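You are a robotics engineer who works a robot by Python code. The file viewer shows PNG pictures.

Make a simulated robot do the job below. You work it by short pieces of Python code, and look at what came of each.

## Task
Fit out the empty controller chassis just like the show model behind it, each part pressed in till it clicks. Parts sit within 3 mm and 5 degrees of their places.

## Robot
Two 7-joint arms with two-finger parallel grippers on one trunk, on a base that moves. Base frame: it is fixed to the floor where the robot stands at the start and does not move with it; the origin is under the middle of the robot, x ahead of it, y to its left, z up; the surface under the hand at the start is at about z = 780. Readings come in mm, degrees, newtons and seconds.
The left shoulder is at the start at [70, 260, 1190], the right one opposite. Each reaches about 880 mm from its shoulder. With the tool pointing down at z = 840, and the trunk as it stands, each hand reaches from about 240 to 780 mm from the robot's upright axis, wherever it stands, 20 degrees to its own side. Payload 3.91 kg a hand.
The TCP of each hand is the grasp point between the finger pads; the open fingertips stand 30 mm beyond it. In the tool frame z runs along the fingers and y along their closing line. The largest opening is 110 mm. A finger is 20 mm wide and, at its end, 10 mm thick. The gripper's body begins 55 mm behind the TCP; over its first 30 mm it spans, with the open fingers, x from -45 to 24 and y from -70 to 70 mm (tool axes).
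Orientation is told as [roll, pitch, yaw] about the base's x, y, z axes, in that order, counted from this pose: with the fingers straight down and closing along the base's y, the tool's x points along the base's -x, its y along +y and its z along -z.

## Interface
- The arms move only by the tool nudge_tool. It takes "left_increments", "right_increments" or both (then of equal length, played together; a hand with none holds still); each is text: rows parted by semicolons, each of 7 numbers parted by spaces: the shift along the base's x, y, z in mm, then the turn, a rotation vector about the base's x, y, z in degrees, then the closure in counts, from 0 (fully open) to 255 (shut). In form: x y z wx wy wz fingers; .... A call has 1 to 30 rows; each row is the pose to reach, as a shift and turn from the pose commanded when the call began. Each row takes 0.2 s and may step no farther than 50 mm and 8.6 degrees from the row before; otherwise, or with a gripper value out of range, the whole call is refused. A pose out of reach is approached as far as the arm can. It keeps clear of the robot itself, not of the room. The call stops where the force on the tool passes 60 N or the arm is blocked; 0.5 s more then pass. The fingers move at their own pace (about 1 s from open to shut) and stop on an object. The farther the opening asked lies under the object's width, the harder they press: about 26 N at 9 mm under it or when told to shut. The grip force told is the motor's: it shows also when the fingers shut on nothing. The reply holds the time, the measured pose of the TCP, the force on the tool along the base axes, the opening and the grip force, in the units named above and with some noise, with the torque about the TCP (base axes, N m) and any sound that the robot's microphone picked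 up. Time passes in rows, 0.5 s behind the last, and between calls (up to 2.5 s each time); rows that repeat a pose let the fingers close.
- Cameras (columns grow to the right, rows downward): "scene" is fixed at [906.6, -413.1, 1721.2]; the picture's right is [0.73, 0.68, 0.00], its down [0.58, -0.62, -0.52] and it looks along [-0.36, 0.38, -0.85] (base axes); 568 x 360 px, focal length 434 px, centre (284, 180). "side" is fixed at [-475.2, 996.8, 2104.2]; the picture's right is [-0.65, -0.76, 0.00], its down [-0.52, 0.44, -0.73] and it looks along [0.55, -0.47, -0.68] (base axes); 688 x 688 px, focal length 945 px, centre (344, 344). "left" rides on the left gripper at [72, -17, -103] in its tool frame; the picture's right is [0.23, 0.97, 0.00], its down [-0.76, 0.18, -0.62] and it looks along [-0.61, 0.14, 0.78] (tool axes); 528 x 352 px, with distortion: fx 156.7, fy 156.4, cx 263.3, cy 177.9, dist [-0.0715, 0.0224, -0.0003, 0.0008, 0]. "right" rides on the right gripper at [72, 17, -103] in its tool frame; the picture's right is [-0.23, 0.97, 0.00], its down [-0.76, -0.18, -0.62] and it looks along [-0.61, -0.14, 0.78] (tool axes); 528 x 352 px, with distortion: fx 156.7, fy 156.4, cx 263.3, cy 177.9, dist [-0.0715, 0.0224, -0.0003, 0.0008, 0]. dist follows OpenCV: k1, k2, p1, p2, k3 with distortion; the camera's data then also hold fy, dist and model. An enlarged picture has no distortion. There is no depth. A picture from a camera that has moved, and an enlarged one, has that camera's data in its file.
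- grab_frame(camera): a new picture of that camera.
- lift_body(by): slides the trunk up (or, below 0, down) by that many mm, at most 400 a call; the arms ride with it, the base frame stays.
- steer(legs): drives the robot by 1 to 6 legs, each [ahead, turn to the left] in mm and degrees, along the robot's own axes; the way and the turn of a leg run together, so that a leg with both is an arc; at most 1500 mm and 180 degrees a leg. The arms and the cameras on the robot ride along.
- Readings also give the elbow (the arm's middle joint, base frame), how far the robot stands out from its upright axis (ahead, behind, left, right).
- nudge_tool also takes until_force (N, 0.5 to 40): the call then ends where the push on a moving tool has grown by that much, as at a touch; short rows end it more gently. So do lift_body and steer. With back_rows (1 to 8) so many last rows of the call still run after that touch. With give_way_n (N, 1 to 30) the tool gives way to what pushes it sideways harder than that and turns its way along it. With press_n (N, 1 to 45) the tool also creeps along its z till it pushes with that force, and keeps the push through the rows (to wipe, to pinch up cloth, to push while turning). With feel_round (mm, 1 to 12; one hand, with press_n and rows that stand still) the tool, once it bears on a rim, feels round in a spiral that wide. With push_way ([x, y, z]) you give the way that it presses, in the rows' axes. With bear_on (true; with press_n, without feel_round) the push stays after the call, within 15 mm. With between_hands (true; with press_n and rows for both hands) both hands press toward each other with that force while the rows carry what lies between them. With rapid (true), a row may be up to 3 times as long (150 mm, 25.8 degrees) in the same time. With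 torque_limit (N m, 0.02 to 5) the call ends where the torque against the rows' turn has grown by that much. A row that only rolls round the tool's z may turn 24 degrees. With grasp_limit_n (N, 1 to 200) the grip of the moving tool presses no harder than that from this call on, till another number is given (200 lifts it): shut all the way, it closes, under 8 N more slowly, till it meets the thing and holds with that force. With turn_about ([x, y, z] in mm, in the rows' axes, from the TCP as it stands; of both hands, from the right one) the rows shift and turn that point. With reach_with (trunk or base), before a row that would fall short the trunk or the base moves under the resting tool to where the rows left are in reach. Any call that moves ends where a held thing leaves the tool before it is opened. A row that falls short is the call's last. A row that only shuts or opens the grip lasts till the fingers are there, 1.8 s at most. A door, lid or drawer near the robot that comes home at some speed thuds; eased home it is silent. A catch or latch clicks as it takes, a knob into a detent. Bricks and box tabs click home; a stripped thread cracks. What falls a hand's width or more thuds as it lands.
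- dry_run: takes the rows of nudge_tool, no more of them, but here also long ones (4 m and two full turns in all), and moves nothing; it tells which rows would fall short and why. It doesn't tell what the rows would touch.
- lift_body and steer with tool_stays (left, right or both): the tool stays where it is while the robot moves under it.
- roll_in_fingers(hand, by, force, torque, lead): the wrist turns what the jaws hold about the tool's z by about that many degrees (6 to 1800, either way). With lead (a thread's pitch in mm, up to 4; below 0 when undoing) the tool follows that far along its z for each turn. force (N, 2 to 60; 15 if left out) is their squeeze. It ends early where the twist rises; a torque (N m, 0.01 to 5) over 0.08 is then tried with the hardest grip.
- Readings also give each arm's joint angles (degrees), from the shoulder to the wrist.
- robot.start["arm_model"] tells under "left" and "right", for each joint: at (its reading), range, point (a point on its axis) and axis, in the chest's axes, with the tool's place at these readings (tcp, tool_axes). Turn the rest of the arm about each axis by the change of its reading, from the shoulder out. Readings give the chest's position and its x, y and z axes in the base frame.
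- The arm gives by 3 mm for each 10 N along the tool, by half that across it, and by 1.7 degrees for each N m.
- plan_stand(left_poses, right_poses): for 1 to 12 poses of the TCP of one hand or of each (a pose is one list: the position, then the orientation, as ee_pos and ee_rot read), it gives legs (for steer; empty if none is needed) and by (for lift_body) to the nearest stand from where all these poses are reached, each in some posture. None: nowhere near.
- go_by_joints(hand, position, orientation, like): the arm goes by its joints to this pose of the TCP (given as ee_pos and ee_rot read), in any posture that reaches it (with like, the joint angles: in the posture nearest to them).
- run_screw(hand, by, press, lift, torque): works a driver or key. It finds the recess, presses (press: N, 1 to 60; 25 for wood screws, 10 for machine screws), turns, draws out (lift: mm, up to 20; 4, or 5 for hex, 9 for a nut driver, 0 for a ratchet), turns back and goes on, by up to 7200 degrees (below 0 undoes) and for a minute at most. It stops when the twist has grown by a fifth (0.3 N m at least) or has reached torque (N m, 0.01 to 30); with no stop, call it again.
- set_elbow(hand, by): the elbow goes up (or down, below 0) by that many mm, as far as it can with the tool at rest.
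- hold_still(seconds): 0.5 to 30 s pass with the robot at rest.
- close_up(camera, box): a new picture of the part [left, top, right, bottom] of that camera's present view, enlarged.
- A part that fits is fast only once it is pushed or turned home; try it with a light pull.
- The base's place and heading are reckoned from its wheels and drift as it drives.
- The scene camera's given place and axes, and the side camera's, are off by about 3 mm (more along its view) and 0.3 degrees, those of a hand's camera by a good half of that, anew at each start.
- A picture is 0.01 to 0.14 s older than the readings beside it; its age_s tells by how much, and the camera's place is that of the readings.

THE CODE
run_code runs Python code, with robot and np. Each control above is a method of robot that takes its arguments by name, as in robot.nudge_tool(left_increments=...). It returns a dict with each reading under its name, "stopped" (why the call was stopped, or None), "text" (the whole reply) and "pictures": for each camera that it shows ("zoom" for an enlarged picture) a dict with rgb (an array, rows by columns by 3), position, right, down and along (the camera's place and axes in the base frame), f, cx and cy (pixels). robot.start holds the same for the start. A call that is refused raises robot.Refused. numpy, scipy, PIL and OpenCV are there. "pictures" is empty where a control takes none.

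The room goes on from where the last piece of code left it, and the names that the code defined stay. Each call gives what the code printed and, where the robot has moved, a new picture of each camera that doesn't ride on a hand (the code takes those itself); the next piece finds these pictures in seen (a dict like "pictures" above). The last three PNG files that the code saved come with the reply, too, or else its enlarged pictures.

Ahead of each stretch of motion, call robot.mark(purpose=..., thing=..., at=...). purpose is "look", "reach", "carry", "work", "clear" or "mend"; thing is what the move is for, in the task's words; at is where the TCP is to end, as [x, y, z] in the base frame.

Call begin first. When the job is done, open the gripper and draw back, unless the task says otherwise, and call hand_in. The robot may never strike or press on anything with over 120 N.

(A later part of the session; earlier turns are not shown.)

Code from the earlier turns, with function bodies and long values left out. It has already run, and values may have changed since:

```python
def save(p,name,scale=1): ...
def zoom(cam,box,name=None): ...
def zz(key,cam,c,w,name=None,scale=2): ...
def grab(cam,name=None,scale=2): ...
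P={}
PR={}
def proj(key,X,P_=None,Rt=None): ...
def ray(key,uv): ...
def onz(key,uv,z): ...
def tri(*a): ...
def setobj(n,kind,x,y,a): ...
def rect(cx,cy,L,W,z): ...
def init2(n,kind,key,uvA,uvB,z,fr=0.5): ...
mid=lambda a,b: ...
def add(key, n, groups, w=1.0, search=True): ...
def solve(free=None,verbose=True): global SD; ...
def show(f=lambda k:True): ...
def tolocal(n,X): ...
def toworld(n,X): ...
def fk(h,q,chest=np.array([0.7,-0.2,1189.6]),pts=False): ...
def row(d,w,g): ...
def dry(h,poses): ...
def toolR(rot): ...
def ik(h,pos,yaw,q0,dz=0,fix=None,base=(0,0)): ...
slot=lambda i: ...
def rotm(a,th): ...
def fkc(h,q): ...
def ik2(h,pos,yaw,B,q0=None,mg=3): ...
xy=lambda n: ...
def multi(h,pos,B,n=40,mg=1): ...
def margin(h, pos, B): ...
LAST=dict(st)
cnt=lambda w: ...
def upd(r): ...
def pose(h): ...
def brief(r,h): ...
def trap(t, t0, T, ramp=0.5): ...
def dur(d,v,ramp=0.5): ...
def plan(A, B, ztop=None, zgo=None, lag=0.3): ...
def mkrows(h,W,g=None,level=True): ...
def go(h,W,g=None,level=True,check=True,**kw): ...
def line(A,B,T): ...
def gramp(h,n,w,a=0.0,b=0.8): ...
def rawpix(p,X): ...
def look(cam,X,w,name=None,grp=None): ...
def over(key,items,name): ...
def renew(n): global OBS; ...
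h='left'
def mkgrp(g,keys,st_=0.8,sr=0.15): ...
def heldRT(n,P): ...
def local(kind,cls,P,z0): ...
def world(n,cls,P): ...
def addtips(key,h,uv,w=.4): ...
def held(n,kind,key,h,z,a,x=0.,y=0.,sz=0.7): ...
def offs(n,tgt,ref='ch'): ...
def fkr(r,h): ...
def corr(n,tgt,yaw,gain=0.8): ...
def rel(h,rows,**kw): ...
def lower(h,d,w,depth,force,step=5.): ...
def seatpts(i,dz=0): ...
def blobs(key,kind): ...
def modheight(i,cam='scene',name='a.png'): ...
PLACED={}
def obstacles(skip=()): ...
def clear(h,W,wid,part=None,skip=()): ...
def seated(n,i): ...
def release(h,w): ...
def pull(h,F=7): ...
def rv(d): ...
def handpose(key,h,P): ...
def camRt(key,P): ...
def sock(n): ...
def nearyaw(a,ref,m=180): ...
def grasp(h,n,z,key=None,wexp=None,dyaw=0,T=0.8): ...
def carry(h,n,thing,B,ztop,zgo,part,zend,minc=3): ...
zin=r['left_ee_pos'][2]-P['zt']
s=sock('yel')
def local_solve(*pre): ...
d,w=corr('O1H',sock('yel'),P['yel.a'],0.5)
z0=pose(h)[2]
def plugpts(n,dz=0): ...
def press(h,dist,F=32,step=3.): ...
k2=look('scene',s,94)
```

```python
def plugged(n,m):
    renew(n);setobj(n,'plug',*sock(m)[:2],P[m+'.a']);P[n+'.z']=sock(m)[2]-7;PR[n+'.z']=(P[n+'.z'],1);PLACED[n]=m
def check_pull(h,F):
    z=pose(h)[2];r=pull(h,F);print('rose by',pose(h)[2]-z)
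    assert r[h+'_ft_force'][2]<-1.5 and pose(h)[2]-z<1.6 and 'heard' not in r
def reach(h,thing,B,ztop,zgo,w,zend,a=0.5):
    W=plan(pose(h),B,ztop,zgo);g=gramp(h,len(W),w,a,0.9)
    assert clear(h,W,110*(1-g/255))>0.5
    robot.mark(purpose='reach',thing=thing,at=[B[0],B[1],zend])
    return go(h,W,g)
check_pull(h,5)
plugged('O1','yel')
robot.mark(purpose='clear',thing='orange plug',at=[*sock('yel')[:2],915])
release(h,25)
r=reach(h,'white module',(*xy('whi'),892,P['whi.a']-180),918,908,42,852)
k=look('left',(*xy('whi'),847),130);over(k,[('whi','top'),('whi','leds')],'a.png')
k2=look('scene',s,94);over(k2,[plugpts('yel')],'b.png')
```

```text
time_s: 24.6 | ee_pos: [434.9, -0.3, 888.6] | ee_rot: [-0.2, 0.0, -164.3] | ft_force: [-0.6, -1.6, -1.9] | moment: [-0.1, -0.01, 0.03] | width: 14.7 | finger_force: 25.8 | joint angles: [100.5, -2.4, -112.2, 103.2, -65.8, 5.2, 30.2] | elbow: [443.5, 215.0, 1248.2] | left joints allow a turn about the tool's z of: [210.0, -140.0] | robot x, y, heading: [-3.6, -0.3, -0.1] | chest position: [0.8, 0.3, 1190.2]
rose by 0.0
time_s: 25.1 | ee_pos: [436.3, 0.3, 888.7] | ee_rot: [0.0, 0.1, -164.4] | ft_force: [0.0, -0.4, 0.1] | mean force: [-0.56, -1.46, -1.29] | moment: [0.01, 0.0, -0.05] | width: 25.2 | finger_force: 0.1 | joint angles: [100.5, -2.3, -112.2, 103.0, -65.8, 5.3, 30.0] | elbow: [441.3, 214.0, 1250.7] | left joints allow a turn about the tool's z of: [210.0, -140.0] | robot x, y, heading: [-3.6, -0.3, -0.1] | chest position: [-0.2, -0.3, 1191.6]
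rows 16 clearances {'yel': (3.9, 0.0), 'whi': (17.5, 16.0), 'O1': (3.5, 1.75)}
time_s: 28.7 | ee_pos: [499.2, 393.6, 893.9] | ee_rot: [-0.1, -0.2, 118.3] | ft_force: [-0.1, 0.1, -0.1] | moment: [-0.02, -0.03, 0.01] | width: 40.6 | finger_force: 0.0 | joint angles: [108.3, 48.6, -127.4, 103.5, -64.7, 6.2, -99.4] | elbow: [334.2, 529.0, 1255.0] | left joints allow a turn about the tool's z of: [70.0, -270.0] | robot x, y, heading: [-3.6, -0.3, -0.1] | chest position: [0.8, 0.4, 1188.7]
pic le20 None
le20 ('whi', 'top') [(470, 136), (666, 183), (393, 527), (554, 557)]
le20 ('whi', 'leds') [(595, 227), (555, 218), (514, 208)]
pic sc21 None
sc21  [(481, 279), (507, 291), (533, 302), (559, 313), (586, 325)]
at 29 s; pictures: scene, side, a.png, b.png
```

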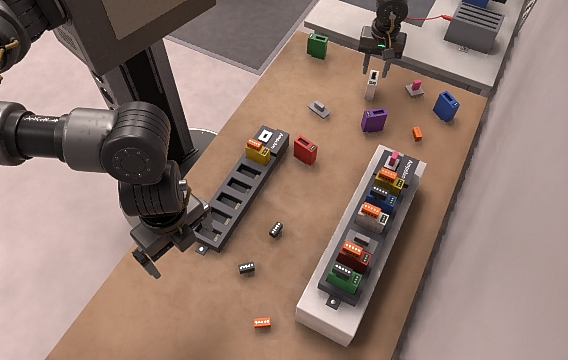

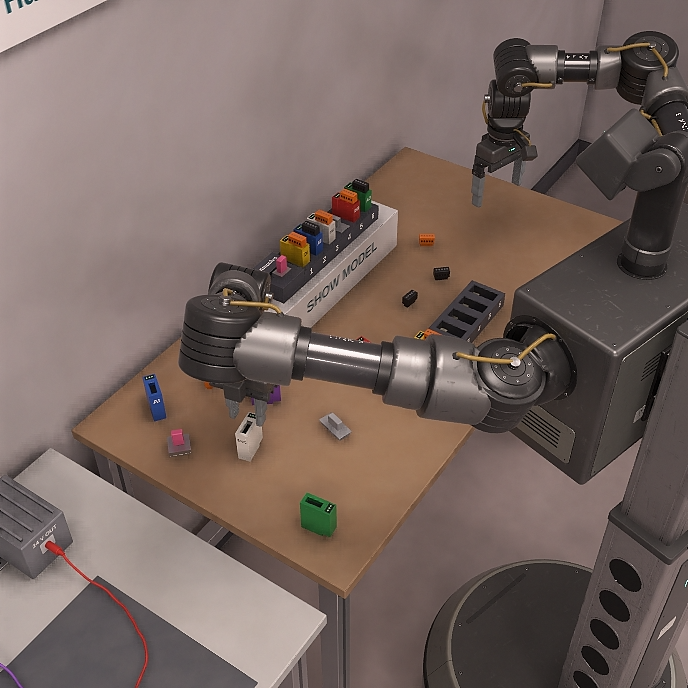

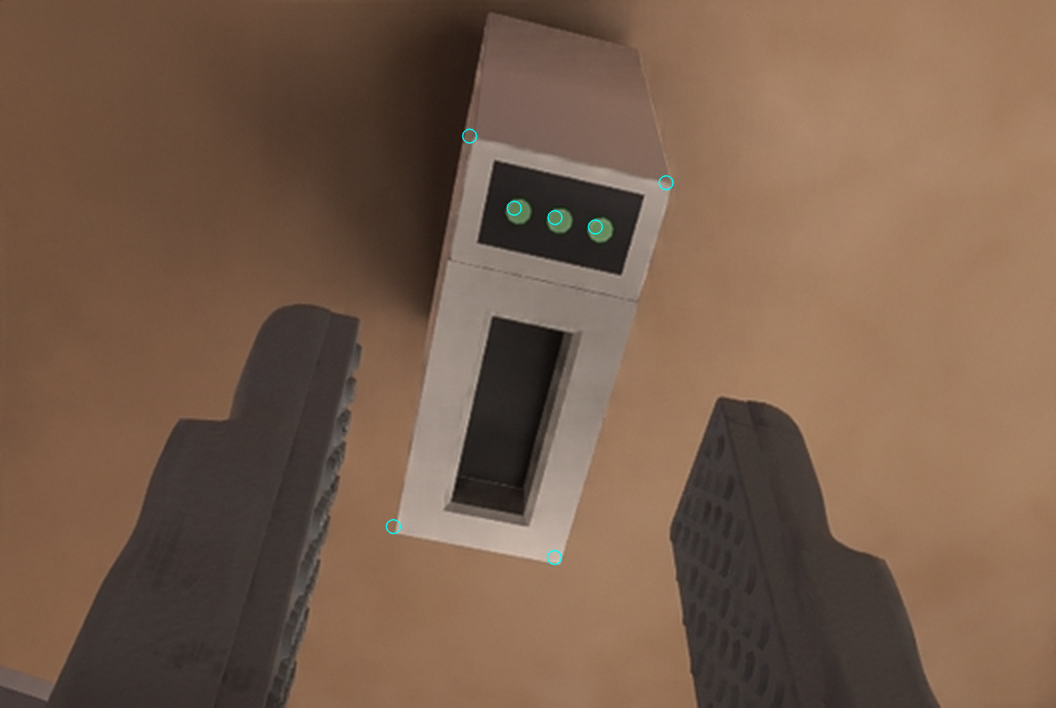

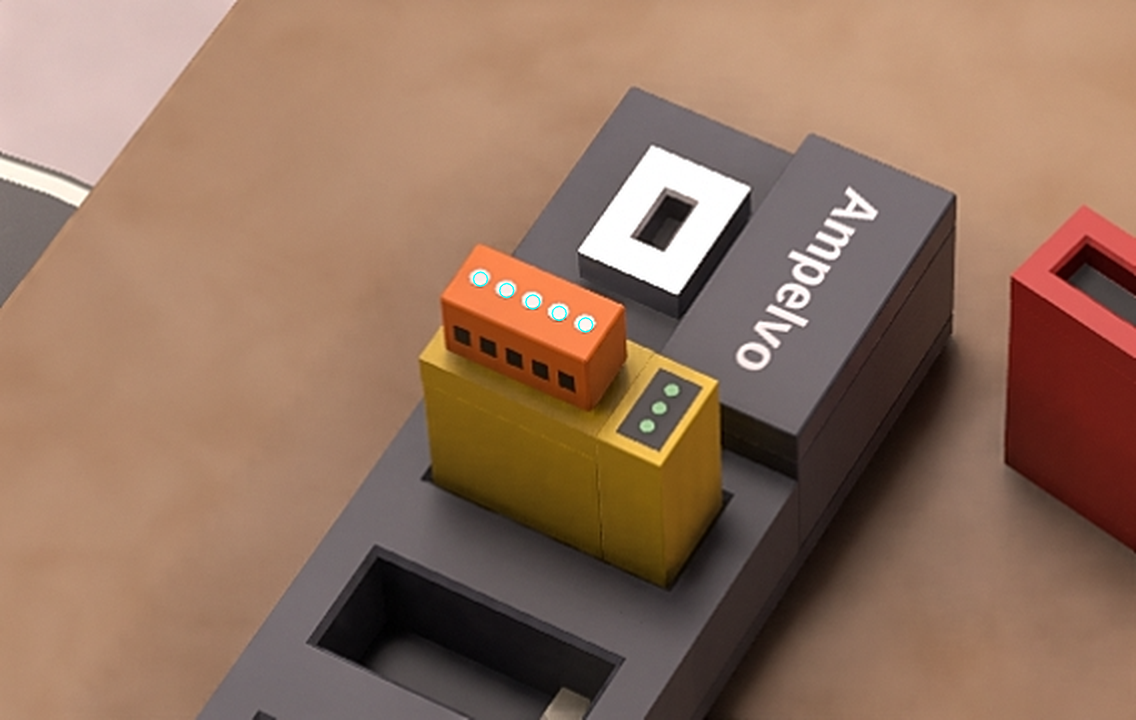

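```python
import io,contextlib
def pull(h,F=7):
    f=LAST[h+'_ft_force'];up=0.36*(f[2]+F)+0.8
    return rel(h,[[0,0,up*0.6,0,0,0,255],[0,0,up,0,0,0,255]])
def carry(h,n,thing,B,ztop,zgo,part,zend,minc=4.5,run=True):
    for lag in(0.3,0.4,0.5,0.6,0.7,0.8,1.0):
        W=plan(pose(h),B,ztop,zgo,lag)
        with contextlib.redirect_stdout(io.StringIO()) as o: c=clear(h,W,LAST[h+'_width'],(part[0]+8,part[1]+8,part[2]),skip=(n,'holder'))
        if c>minc: break
    print('lag',lag,o.getvalue());assert c>minc
    if not run: return W
    robot.mark(purpose='carry',thing=thing,at=[B[0],B[1],zend])
    return go(h,W)
r=grasp(h,'whi',852,None,23.8);zin=r['left_ee_pos'][2]-P['zt']
s=slot(3)
r=carry(h,'whi','white module',(*s[:2],s[2]+zin+7,P['ch.a']-180),886+zin,872,(56,24,zin),s[2]+zin-25.5)
k=look('left',s+[0,0,15],170);over(k,[('ch','slot'),('yel','leds')],'a.png')
k2=look('scene',s+[0,0,15],94);over(k2,[('ch','slot')],'b.png')
print(blobs(k,0),blobs(k2,0))
```

```text
time_s: 30.6 | ee_pos: [500.6, 395.5, 851.7] | ee_rot: [0.1, 0.3, 118.2] | ft_force: [-0.3, 0.2, 1.3] | moment: [0.04, 0.01, 0.01] | width: 23.4 | finger_force: 26.4 | joint angles: [100.7, 49.1, -124.1, 100.3, -63.0, 2.5, -102.0] | elbow: [335.7, 532.7, 1220.9] | left joints allow a turn about the tool's z of: [70.0, -280.0] | robot x, y, heading: [-3.6, -0.3, -0.1] | chest position: [0.0, 0.0, 1187.3]
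lag 0.3 rows 18 clearances {'chassis': (7.0, 18.0), 'O1': (9.1, 13.5)}

time_s: 34.7 | ee_pos: [464.4, -88.9, 891.8] | ee_rot: [0.1, 0.0, -164.3] | ft_force: [0.7, -0.1, -0.5] | moment: [0.0, 0.01, 0.0] | width: 23.4 | finger_force: 25.6 | joint angles: [98.4, -14.9, -110.2, 80.8, -69.0, 11.4, 22.1] | elbow: [426.5, 137.8, 1229.8] | left joints allow a turn about the tool's z of: [140.0, -150.0] | robot x, y, heading: [-3.6, -0.3, -0.1] | chest position: [0.1, -0.4, 1190.1]
pic le22 None
le22 ('ch', 'slot') [(111, 64), (122, 385), (225, 93), (384, 134), (215, 404), (345, 432), (489, 162), (635, 199), (432, 450), (554, 476), (732, 225), (867, 260), (635, 493), (750, 517), (957, 283), (826, 533), (933, 555), (1005, 571)]
le22 ('yel', 'leds') []
pic sc23 None
sc23 ('ch', 'slot') [(924, 66), (860, 162), (612, 50), (816, 230), (750, 330), (566, 116), (498, 214), (703, 400), (634, 505), (450, 282), (379, 384), (586, 578), (514, 687), (329, 455), (255, 561), (203, 635)]
[[523.72 415.3 ]
 [563.58 423.65]
 [602.65 432.  ]] [[612.2  210.95]
 [598.71 231.  ]
 [585.34 251.54]]
at 35 s; pictures: scene, side, a.png, b.png
```

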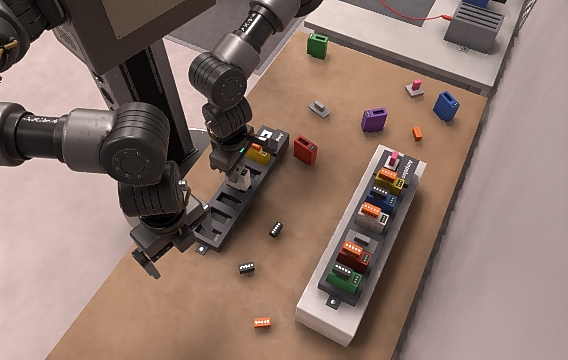

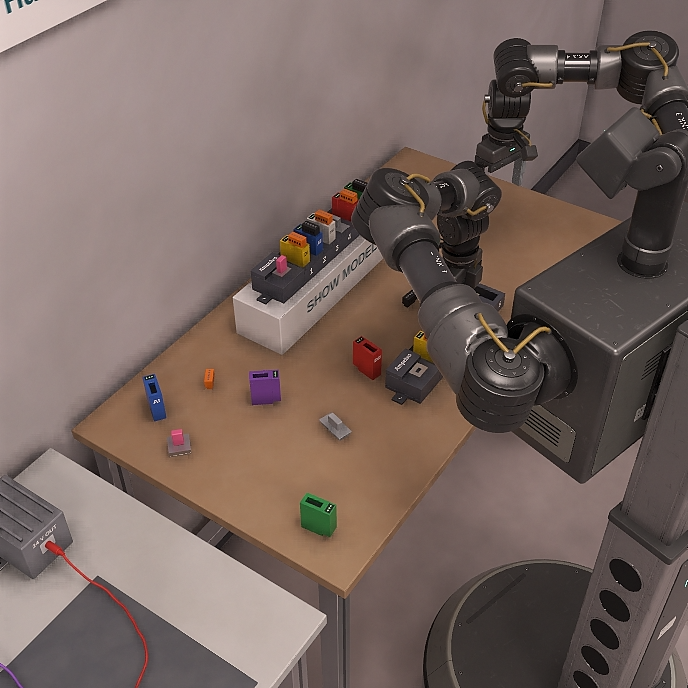

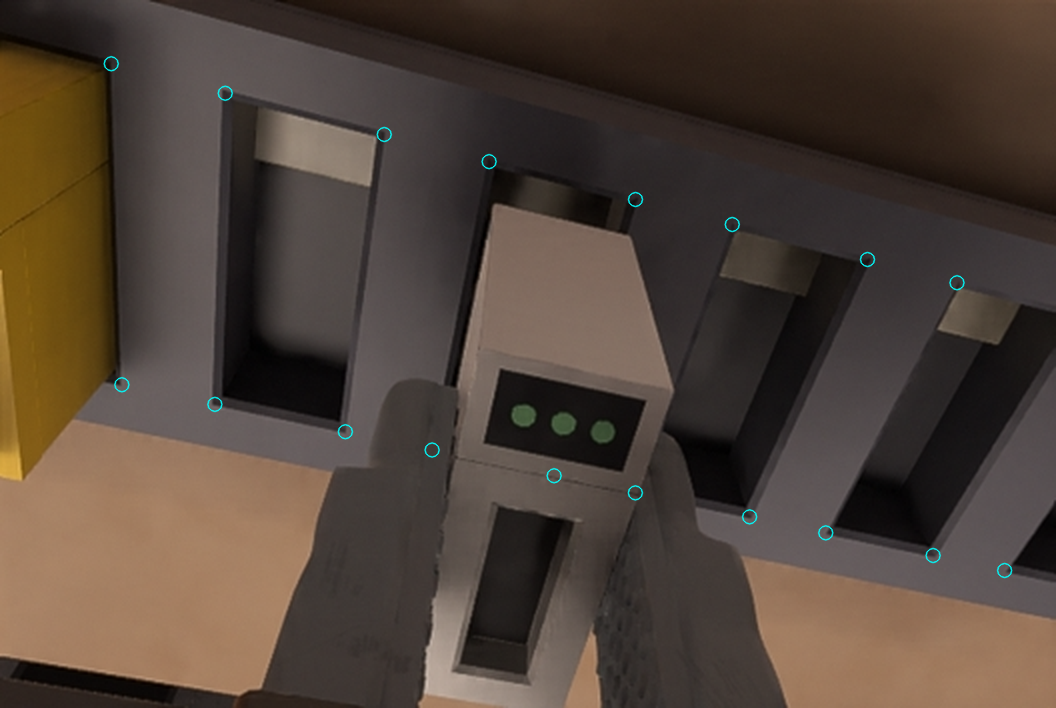

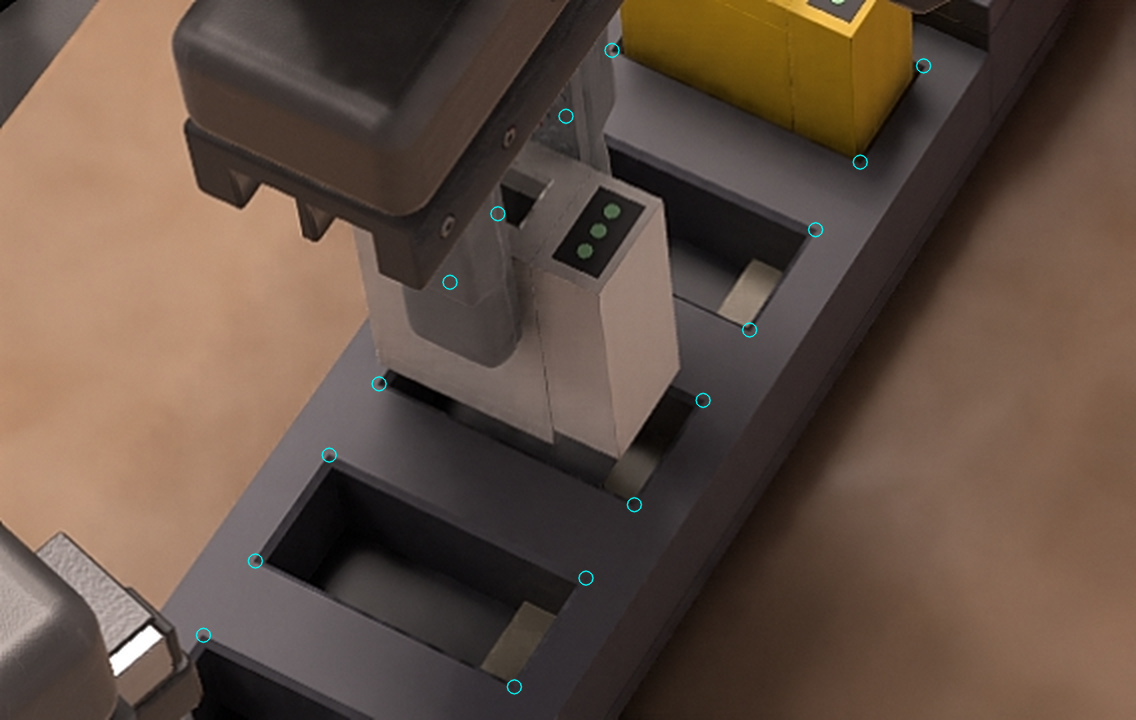

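```python
mkgrp('g6',[k])
add(k,'ch',dict(slot=[(223,91),(384,133),(215,404),(346,432),(732,225),(868,260),(750,517),(826,533),(934,556)]),.6,False)
held('whiH','mod',k,'left',zin,180)
add(k,'whiH',dict(leds=list(blobs(k,0)),top=[(480,348),(673,390)],nb=[(494,203),(630,236)],sock=[(492,502),(581,520),(530,684),(453,669)]),.8,False)
add(k2,'whiH',dict(leds=list(blobs(k2,0)),top=[(663,201),(600,293)],nb=[(619,458),(680,369)],bot=[(379,361)]),1,False)
local_solve('g6_','whiH.')
offs('whiH',s);d,w=corr('whiH',s,P['ch.a'],0.5)
assert np.linalg.norm(d[:2])<4 and abs(w).max()<1.5
z0=pose(h)[2];robot.mark(purpose='work',thing='white module',at=[*s[:2],z0+d[2]-25.5])
d[:2]*=0.85
r=lower(h,d,w,14,10)
dep=z0+d[2]-pose(h)[2];print('depth',dep)
```

```text
rms 0.5515428296583219 [(('le6', 'ch', 'slot'), np.float64(3.4))]
g6_0=-0.16±0.17; g6_1=-0.08±0.19; g6_2=-0.38±0.30; g6_3=-0.04±0.11; g6_4=0.04±0.10; g6_5=0.01±0.09; whiH.x=-0.10±0.17; whiH.y=-0.13±0.15; whiH.z=71.28±0.28; whiH.a=179.93±0.16; whiH.rx=-0.02±0.13; whiH.ry=0.19±0.12
bottom [464.1  -89.06 820.14] euler [-0.15  0.23 15.63] ref yaw 15.32 need shift [ 1.19  0.96 -7.36]
corr [ 1.08  0.83 -7.36] [ 0.1  -0.09 -0.31]
time_s: 36.4 | ee_pos: [465.2, -88.4, 871.3] | ee_rot: [-0.1, 0.1, -164.8] | ft_force: [-1.3, -0.7, 2.5] | moment: [0.05, 0.03, -0.01] | width: 23.4 | finger_force: 25.8 | joint angles: [96.2, -15.5, -111.8, 79.2, -68.0, 10.1, 20.7] | elbow: [425.4, 131.2, 1216.5] | left joints allow a turn about the tool's z of: [130.0, -150.0] | robot x, y, heading: [-3.6, -0.3, -0.1] | chest position: [0.1, -0.1, 1190.1]
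depth 13.144394531792614
at 36 s; pictures: scene, side
```

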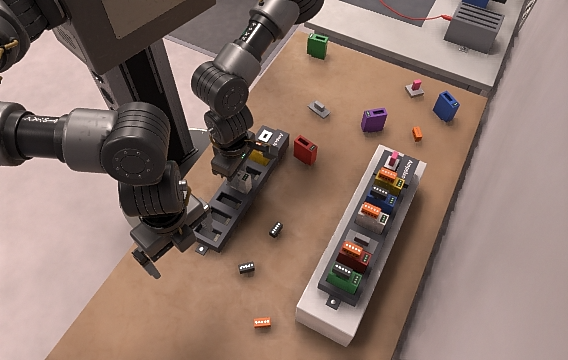

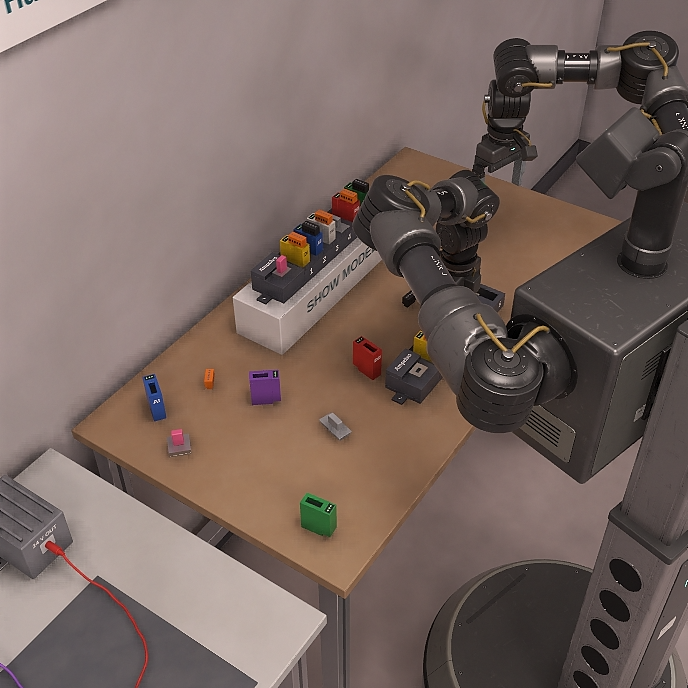

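```python
r=press(h,25.5-14+7.5,35,4);print('depth',z0+d[2]-pose(h)[2])
modheight(3)
```

```text
time_s: 37.8 | ee_pos: [465.0, -87.4, 859.0] | ee_rot: [0.1, 0.3, -164.7] | ft_force: [0.3, 1.4, 18.2] | moment: [0.03, 0.15, 0.04] | width: 23.4 | finger_force: 25.9 | joint angles: [95.6, -16.0, -113.9, 78.5, -66.1, 10.1, 20.8] | elbow: [426.2, 129.2, 1211.3] | left joints allow a turn about the tool's z of: [200.0, -160.0] | robot x, y, heading: [-3.6, -0.3, -0.1] | chest position: [-1.4, 0.4, 1188.3] | heard: snap
depth 25.444394531792568
pic sc24 None
sc24  [(522, 374), (535, 354), (548, 335)]
[[548.19 334.95]
 [535.65 354.4 ]
 [521.21 373.56]]
above seat by -0.03 across px [ 0.21 -0.03]
at 38 s; pictures: scene, side, a.png
```

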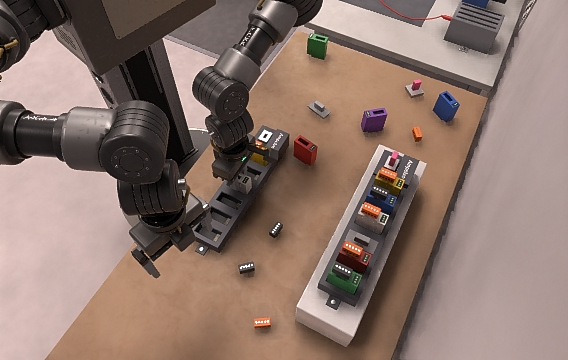

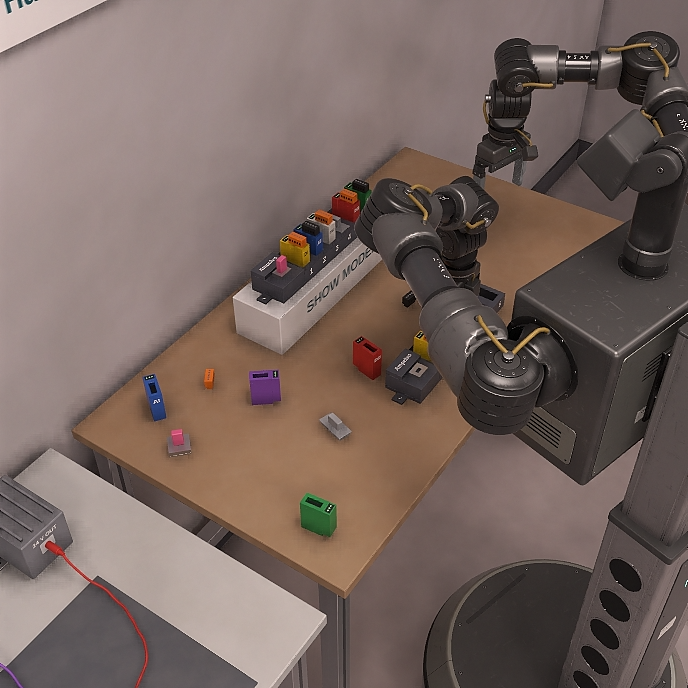

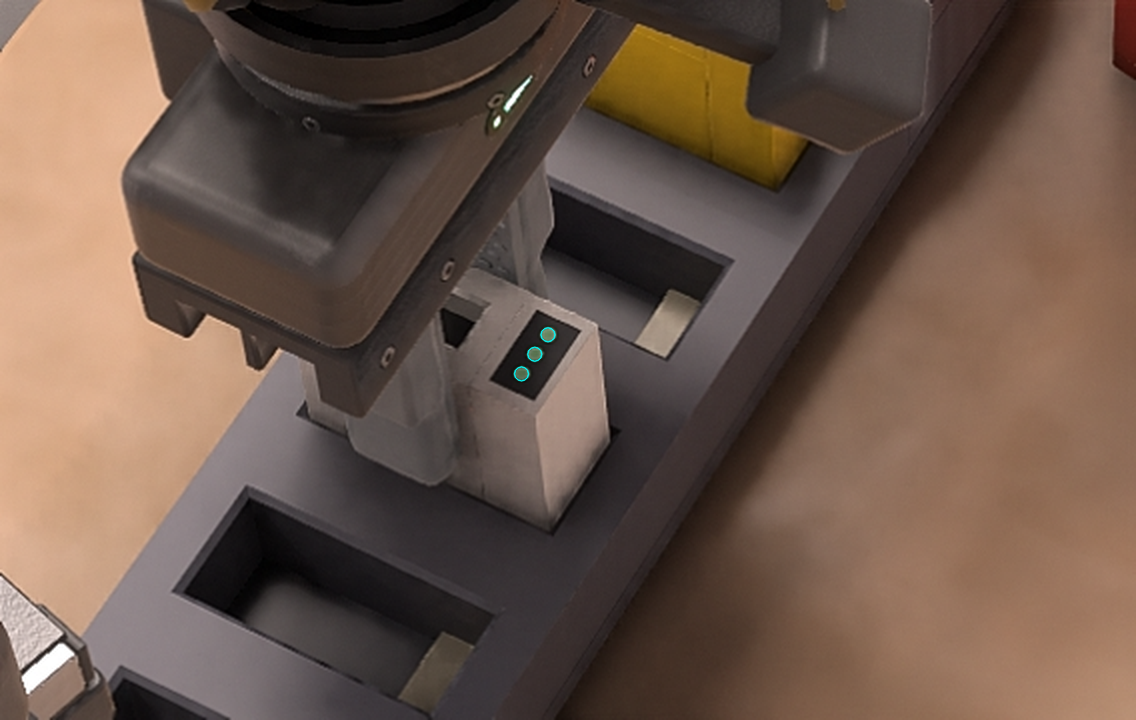

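```python
check_pull(h,7)
seated('whi',3)
robot.mark(purpose='clear',thing='white module',at=[*slot(3)[:2],915])
release(h,34)
r=reach(h,'blank cover',(*xy('bla'),852,P['bla.a']-180),920,890,28,822)
k=look('left',(*xy('bla'),795),130);over(k,[('bla','plate'),('bla','handle')],'a.png')
k2=look('side',(*xy('bla'),790),115,'b.png')
```

```text
time_s: 38.3 | ee_pos: [465.1, -87.5, 859.0] | ee_rot: [0.1, 0.3, -164.7] | ft_force: [-0.7, 0.0, -4.2] | moment: [-0.01, -0.06, 0.01] | width: 23.4 | finger_force: 25.8 | joint angles: [95.8, -15.9, -113.6, 79.0, -66.2, 10.0, 21.1] | elbow: [426.9, 128.6, 1213.1] | left joints allow a turn about the tool's z of: [200.0, -160.0] | robot x, y, heading: [-3.6, -0.3, -0.1] | chest position: [-0.5, 0.8, 1188.4]
rose by 0.0
time_s: 39.3 | ee_pos: [466.4, -88.6, 859.6] | ee_rot: [0.0, 0.2, -164.7] | ft_force: [-0.9, -0.3, 0.5] | mean force: [-0.13, 0.02, -1.34] | moment: [-0.01, 0.01, 0.01] | width: 33.9 | finger_force: 0.1 | joint angles: [96.0, -15.9, -113.5, 78.9, -66.4, 10.2, 21.1] | elbow: [423.6, 127.5, 1214.3] | left joints allow a turn about the tool's z of: [200.0, -160.0] | robot x, y, heading: [-3.6, -0.3, -0.1] | chest position: [-0.8, 0.9, 1188.9]
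rows 15 clearances {'chassis': (16.8, 0.0), 'whi': (4.2, 0.0), 'O1': (16.3, 6.75), 'bla': (15.1, 15.0)}
time_s: 42.7 | ee_pos: [432.2, 247.2, 853.5] | ee_rot: [0.0, 0.1, 178.3] | ft_force: [-0.4, -0.6, -0.1] | moment: [-0.04, 0.0, 0.01] | width: 27.7 | finger_force: 0.0 | joint angles: [98.5, 34.6, -120.3, 120.3, -64.4, -6.3, -9.3] | elbow: [394.3, 453.8, 1225.4] | left joints allow a turn about the tool's z of: [160.0, -180.0] | robot x, y, heading: [-3.6, -0.3, -0.1] | chest position: [-0.7, 0.2, 1190.4]
pic le25 None
le25 ('bla', 'plate') [(460, 82), (689, 140), (378, 501), (565, 539)]
le25 ('bla', 'handle') [(505, 289), (589, 308), (457, 488), (533, 504)]
pic si26 b.png
at 43 s; pictures: scene, side, a.png, b.png
```

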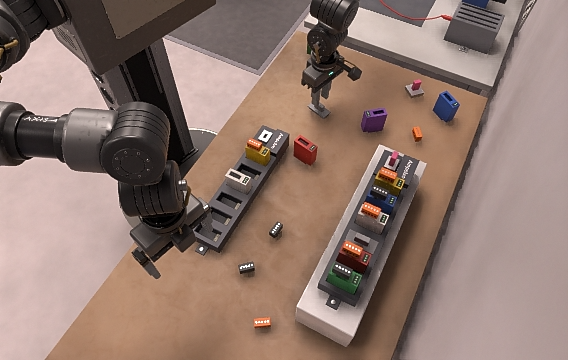

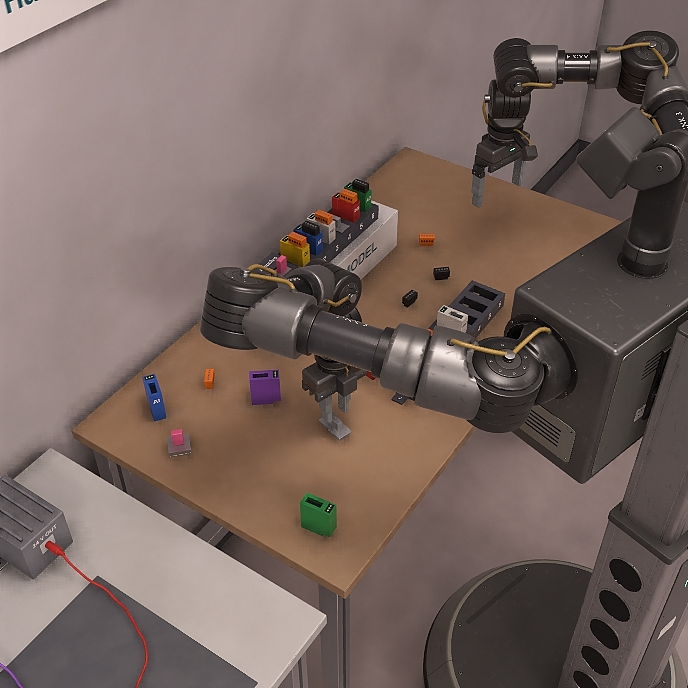

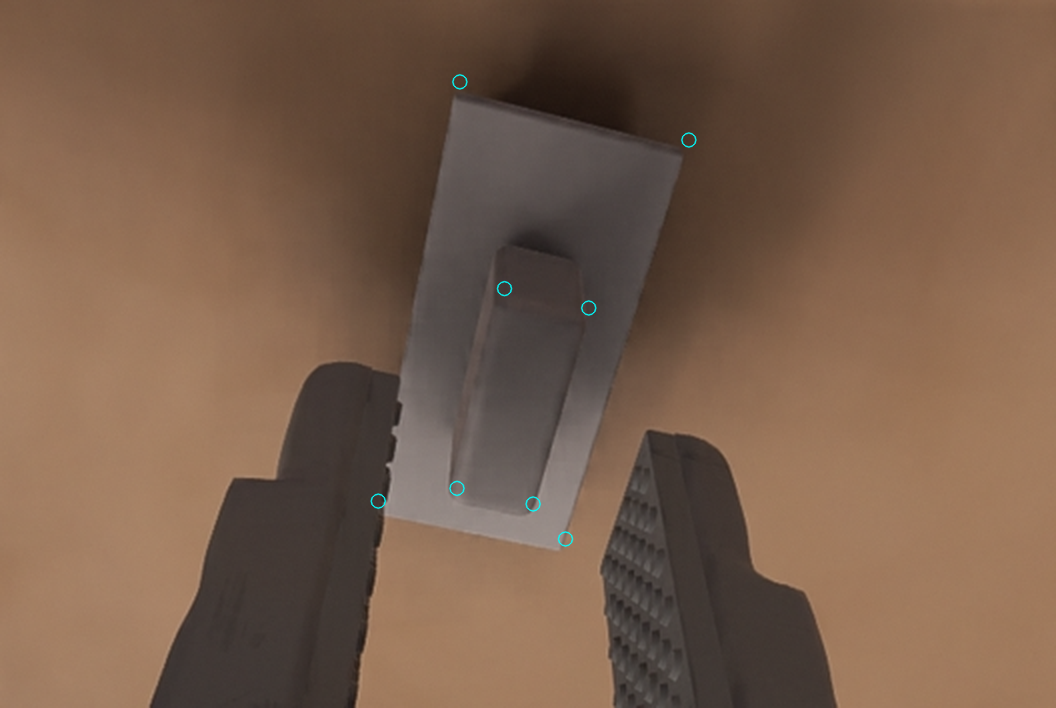

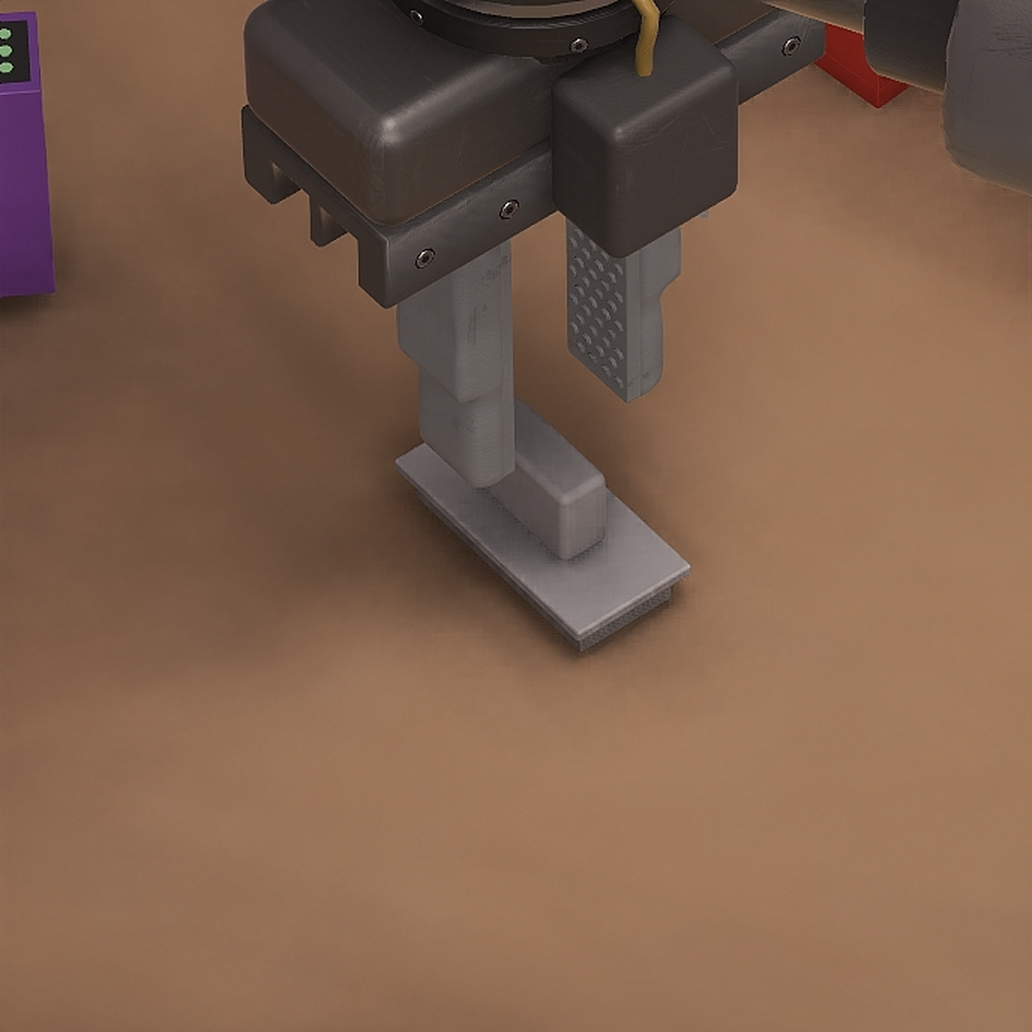

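```python
mkgrp('g7',[k],1.0)
add(k,'bla',dict(plate=[(454,99),(682,156),(560,550)]),.6,False)
addtips(k,'left',[(400,376),(647,430),(601,572)],.3)
add(k2,f'left@{k}',dict(tip=[(627,404),(568,349)]),.4,False)
local_solve('g7_','bla.')
r=grasp(h,'bla',822,k,11.5);zin=r['left_ee_pos'][2]-P['zt']
s=slot(4)
r=carry(h,'bla','blank cover',(*s[:2],s[2]+zin+6.5,P['ch.a']-180),886+zin,845,(62,30,zin),s[2]+zin-7)
k=look('left',s+[0,0,10],170);over(k,[('ch','slot'),('whi','leds')],'a.png')
k2=look('scene',s+[0,0,10],94);over(k2,[('ch','slot')],'b.png')
print(blobs(k,0),blobs(k2,0))
```

```text
rms 0.5526435951257348 [(('le6', 'ch', 'slot'), np.float64(3.4))]
bla.x=435.30±0.11; bla.y=246.23±0.13; bla.a=-1.84±0.19; g7_0=1.88±0.24; g7_1=-0.32±0.25; g7_2=-0.43±0.43; g7_3=-0.02±0.15; g7_4=-0.03±0.15; g7_5=-0.00±0.14
time_s: 44.6 | ee_pos: [435.8, 246.9, 821.3] | ee_rot: [0.0, 0.0, 178.0] | ft_force: [0.1, 0.9, 0.0] | moment: [-0.02, -0.01, -0.01] | width: 10.7 | finger_force: 25.8 | joint angles: [94.2, 33.9, -121.2, 117.2, -62.6, -9.5, -12.1] | elbow: [400.8, 447.5, 1201.7] | left joints allow a turn about the tool's z of: [160.0, -180.0] | robot x, y, heading: [-3.6, -0.3, -0.1] | chest position: [-0.5, 0.1, 1190.4]
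lag 0.3 rows 16 clearances {'chassis': (6.5, 16.0), 'whi': (4.7, 13.0), 'O1': (12.2, 10.25)}

time_s: 48.3 | ee_pos: [477.1, -132.7, 860.7] | ee_rot: [-0.2, 0.1, -164.7] | ft_force: [-0.3, -0.3, -1.4] | moment: [0.01, 0.0, -0.03] | width: 10.7 | finger_force: 25.8 | joint angles: [93.9, -23.6, -113.2, 63.9, -69.3, 13.8, 14.6] | elbow: [403.8, 82.6, 1198.8] | left joints allow a turn about the tool's z of: [180.0, -160.0] | robot x, y, heading: [-3.6, -0.3, -0.1] | chest position: [-0.2, -0.1, 1188.7]
pic le27 None
le27 ('ch', 'slot') [(31, 42), (60, 399), (166, 74), (354, 120), (167, 419), (316, 448), (477, 150), (648, 192), (415, 468), (554, 495), (761, 219), (918, 258), (646, 512), (776, 538), (1022, 283), (862, 554), (983, 578)]
le27 ('whi', 'leds') [(220, 273), (177, 264), (133, 254)]
pic sc28 None
sc28 ('ch', 'slot') [(933, 38), (867, 138), (615, 22), (820, 209), (752, 313), (567, 91), (496, 192), (703, 387), (632, 495), (446, 264), (372, 369), (581, 572), (506, 685), (321, 444), (243, 554), (189, 632)]
[[132.74 244.31]
 [176.51 253.37]
 [221.1  262.82]] [[747.77 113.77]
 [734.57 133.71]]
at 48 s; pictures: scene, side, a.png, b.png
```

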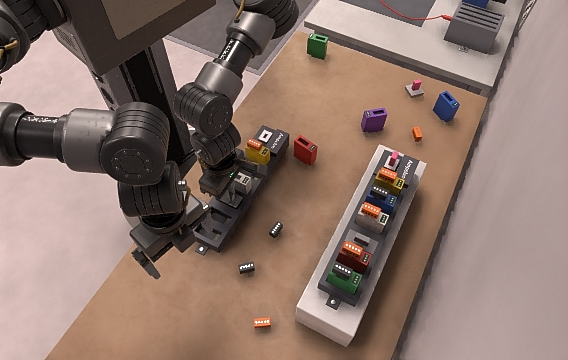

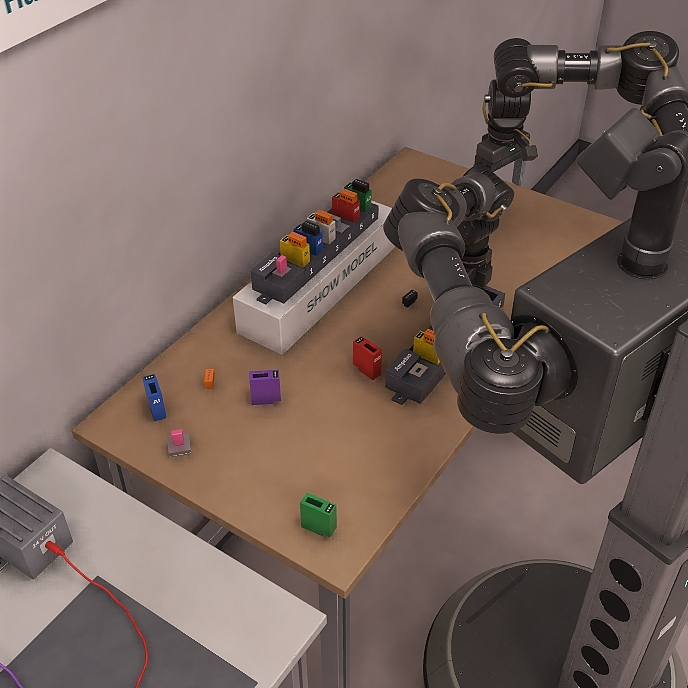

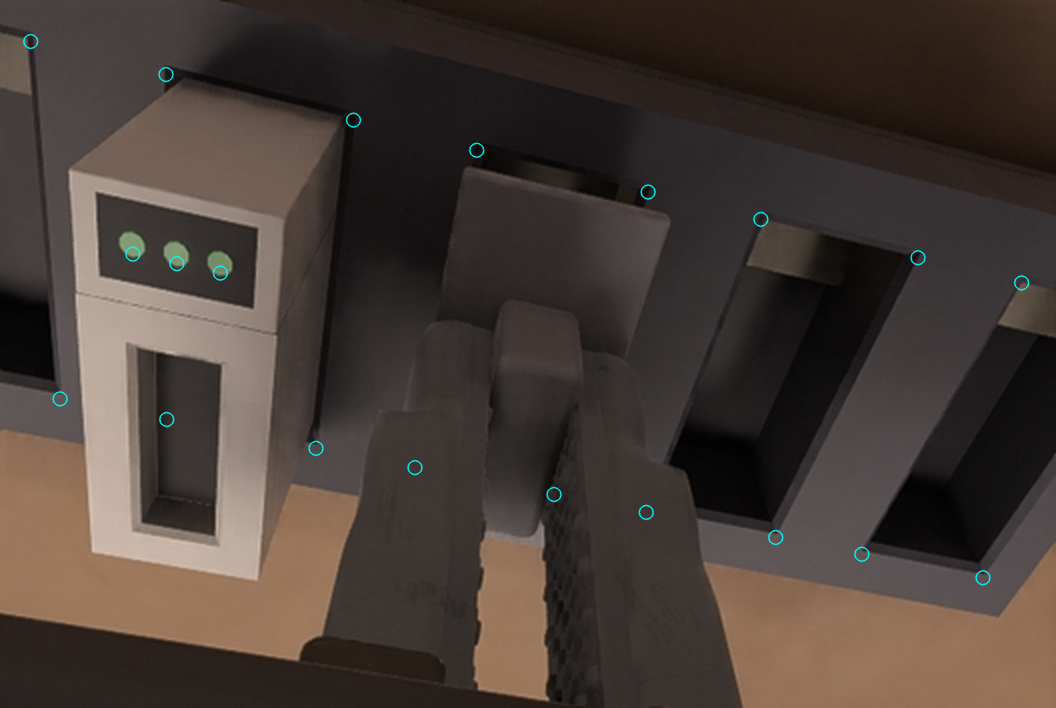

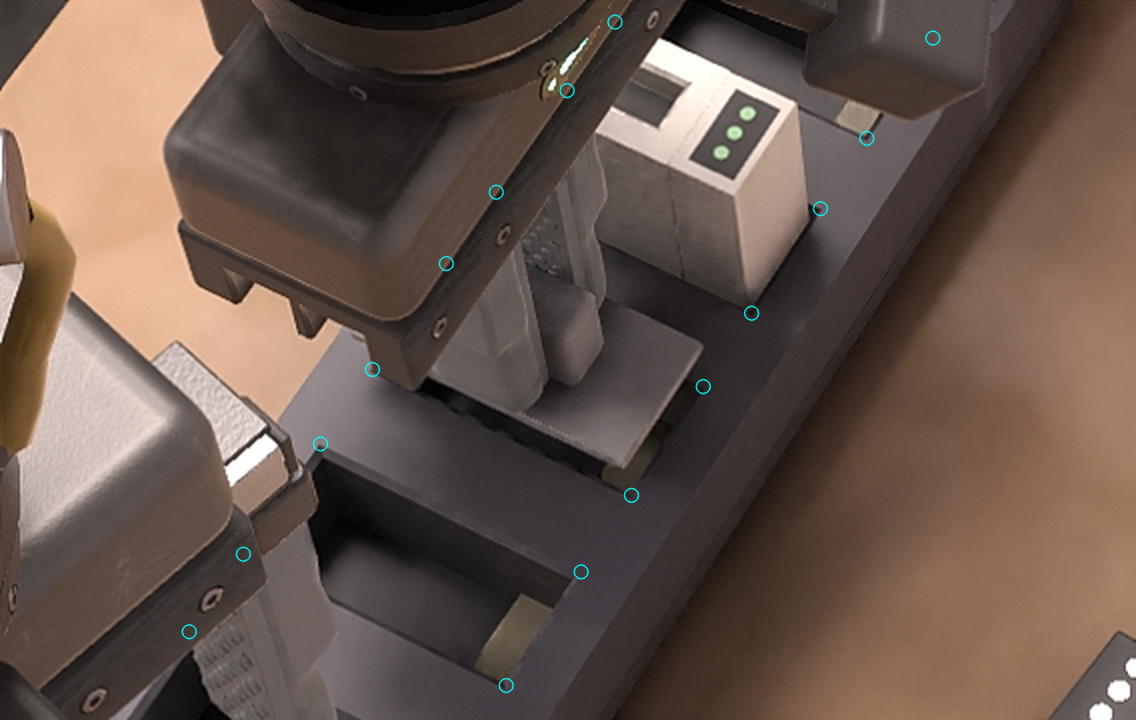

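```python
mkgrp('g8',[k])
add(k,'whi',dict(leds=list(blobs(k,0)),top=[(69,171),(286,217),(258,580),(92,553)]),.8,False)
add(k2,'whi',dict(leds=[(747.8,113.8),(734.6,133.5),(721.5,153)]),1,False)
add(k,'ch',dict(slot=[(165,65),(354,112),(762,211),(919,250),(776,531),(862,547),(984,571)]),.6,False)
held('blaH','blank',k,'left',zin,180)
add(k,'blaH',dict(plate=[(463,172),(670,222)]),.7,False)
add(k2,'blaH',dict(plate=[(703,345),(623,461)]),.7,False)
local_solve('g8_','blaH.','whi.')
offs('blaH',s);d,w=corr('blaH',s,P['ch.a'],0.5)
assert np.linalg.norm(d[:2])<3.5 and abs(w).max()<1.2
z0=pose(h)[2];robot.mark(purpose='work',thing='blank cover',at=[*s[:2],z0+d[2]-7])
d[:2]*=0.85
r=lower(h,d,w,3,10,3)
dep=z0+d[2]-pose(h)[2];print('depth',dep)
blapts=np.array([toworld('ch',(sx*P['bL']/2,-0.5*P['pitch']+sy*P['bW']/2,P['chz']+2.3)) for sx in(1,-1) for sy in(1,-1)])
k2=look('scene',s+[0,0,10],94);over(k2,[blapts],'b.png')
```

```text
rms 0.5494924189508528 [(('le6', 'ch', 'slot'), np.float64(3.4))]
whi.x=465.66±0.22; whi.y=-88.28±0.17; whi.a=15.30±0.20; whi.z=787.55±0.40; g8_0=-0.96±0.15; g8_1=-0.41±0.15; g8_2=0.27±0.25; g8_3=-0.13±0.13; g8_4=0.01±0.13; g8_5=-0.03±0.09; blaH.x=0.63±0.23; blaH.y=-0.23±0.28; blaH.z=41.52±0.49; blaH.a=179.85±0.43; blaH.rx=-0.13±0.39; blaH.ry=-0.07±0.48
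bottom [ 476.71 -132.67  819.45] euler [-0.06 -0.12 15.13] ref yaw 15.32 need shift [ 0.74  0.16 -6.66]
corr [ 0.79  0.15 -6.66] [0.01 0.07 0.2 ]
time_s: 49.5 | ee_pos: [478.0, -132.8, 851.7] | ee_rot: [-0.2, 0.1, -164.7] | ft_force: [-0.9, 0.7, 0.1] | moment: [0.02, 0.01, -0.01] | width: 10.7 | finger_force: 25.9 | joint angles: [91.4, -23.6, -111.5, 61.7, -71.2, 11.3, 12.3] | elbow: [405.9, 83.8, 1185.9] | left joints allow a turn about the tool's z of: [180.0, -160.0] | robot x, y, heading: [-3.6, -0.3, -0.1] | chest position: [-0.3, 0.3, 1190.0]
depth 2.3395314985084497
pic sc29 None
sc29  [(710, 378), (632, 497), (444, 251), (363, 367)]
at 50 s; pictures: scene, side, b.png
```

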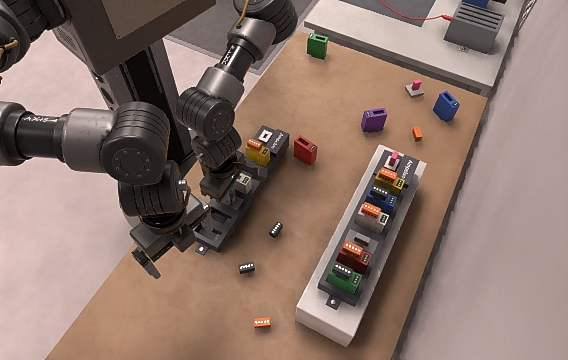

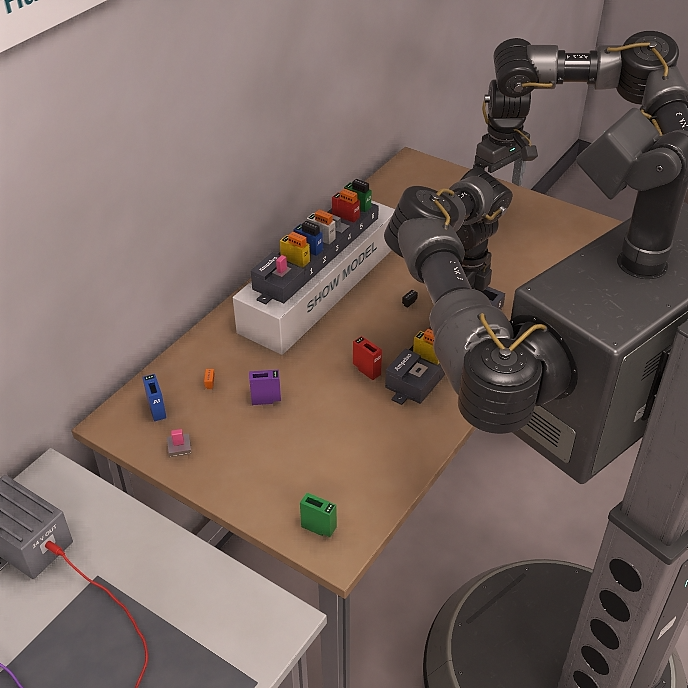

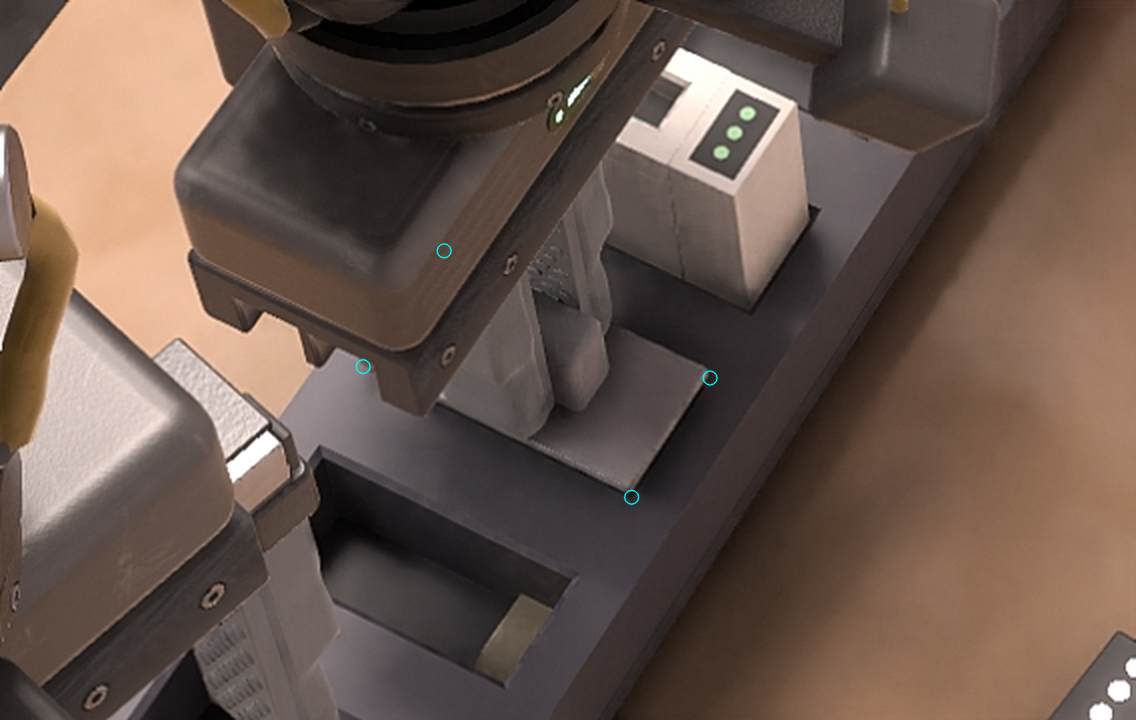

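```python
r=press(h,10.5);print('depth',z0+d[2]-pose(h)[2])
k2=look('scene',s+[0,0,10],94);over(k2,[blapts],'b.png')
```

```text
time_s: 50.7 | ee_pos: [477.0, -132.8, 847.8] | ee_rot: [-0.2, -0.3, -164.3] | ft_force: [-4.2, 3.2, 15.2] | moment: [0.09, 0.0, -0.04] | width: 10.7 | finger_force: 26.0 | joint angles: [89.6, -23.5, -109.7, 59.9, -72.9, 9.6, 10.5] | elbow: [403.9, 84.1, 1177.1] | left joints allow a turn about the tool's z of: [180.0, -170.0] | robot x, y, heading: [-3.6, -0.3, -0.1] | chest position: [-1.6, -0.5, 1188.6] | heard: snap
depth 6.239531498508541
pic sc30 None
sc30  [(710, 378), (632, 497), (444, 251), (363, 367)]
at 51 s; pictures: scene, side, b.png
```

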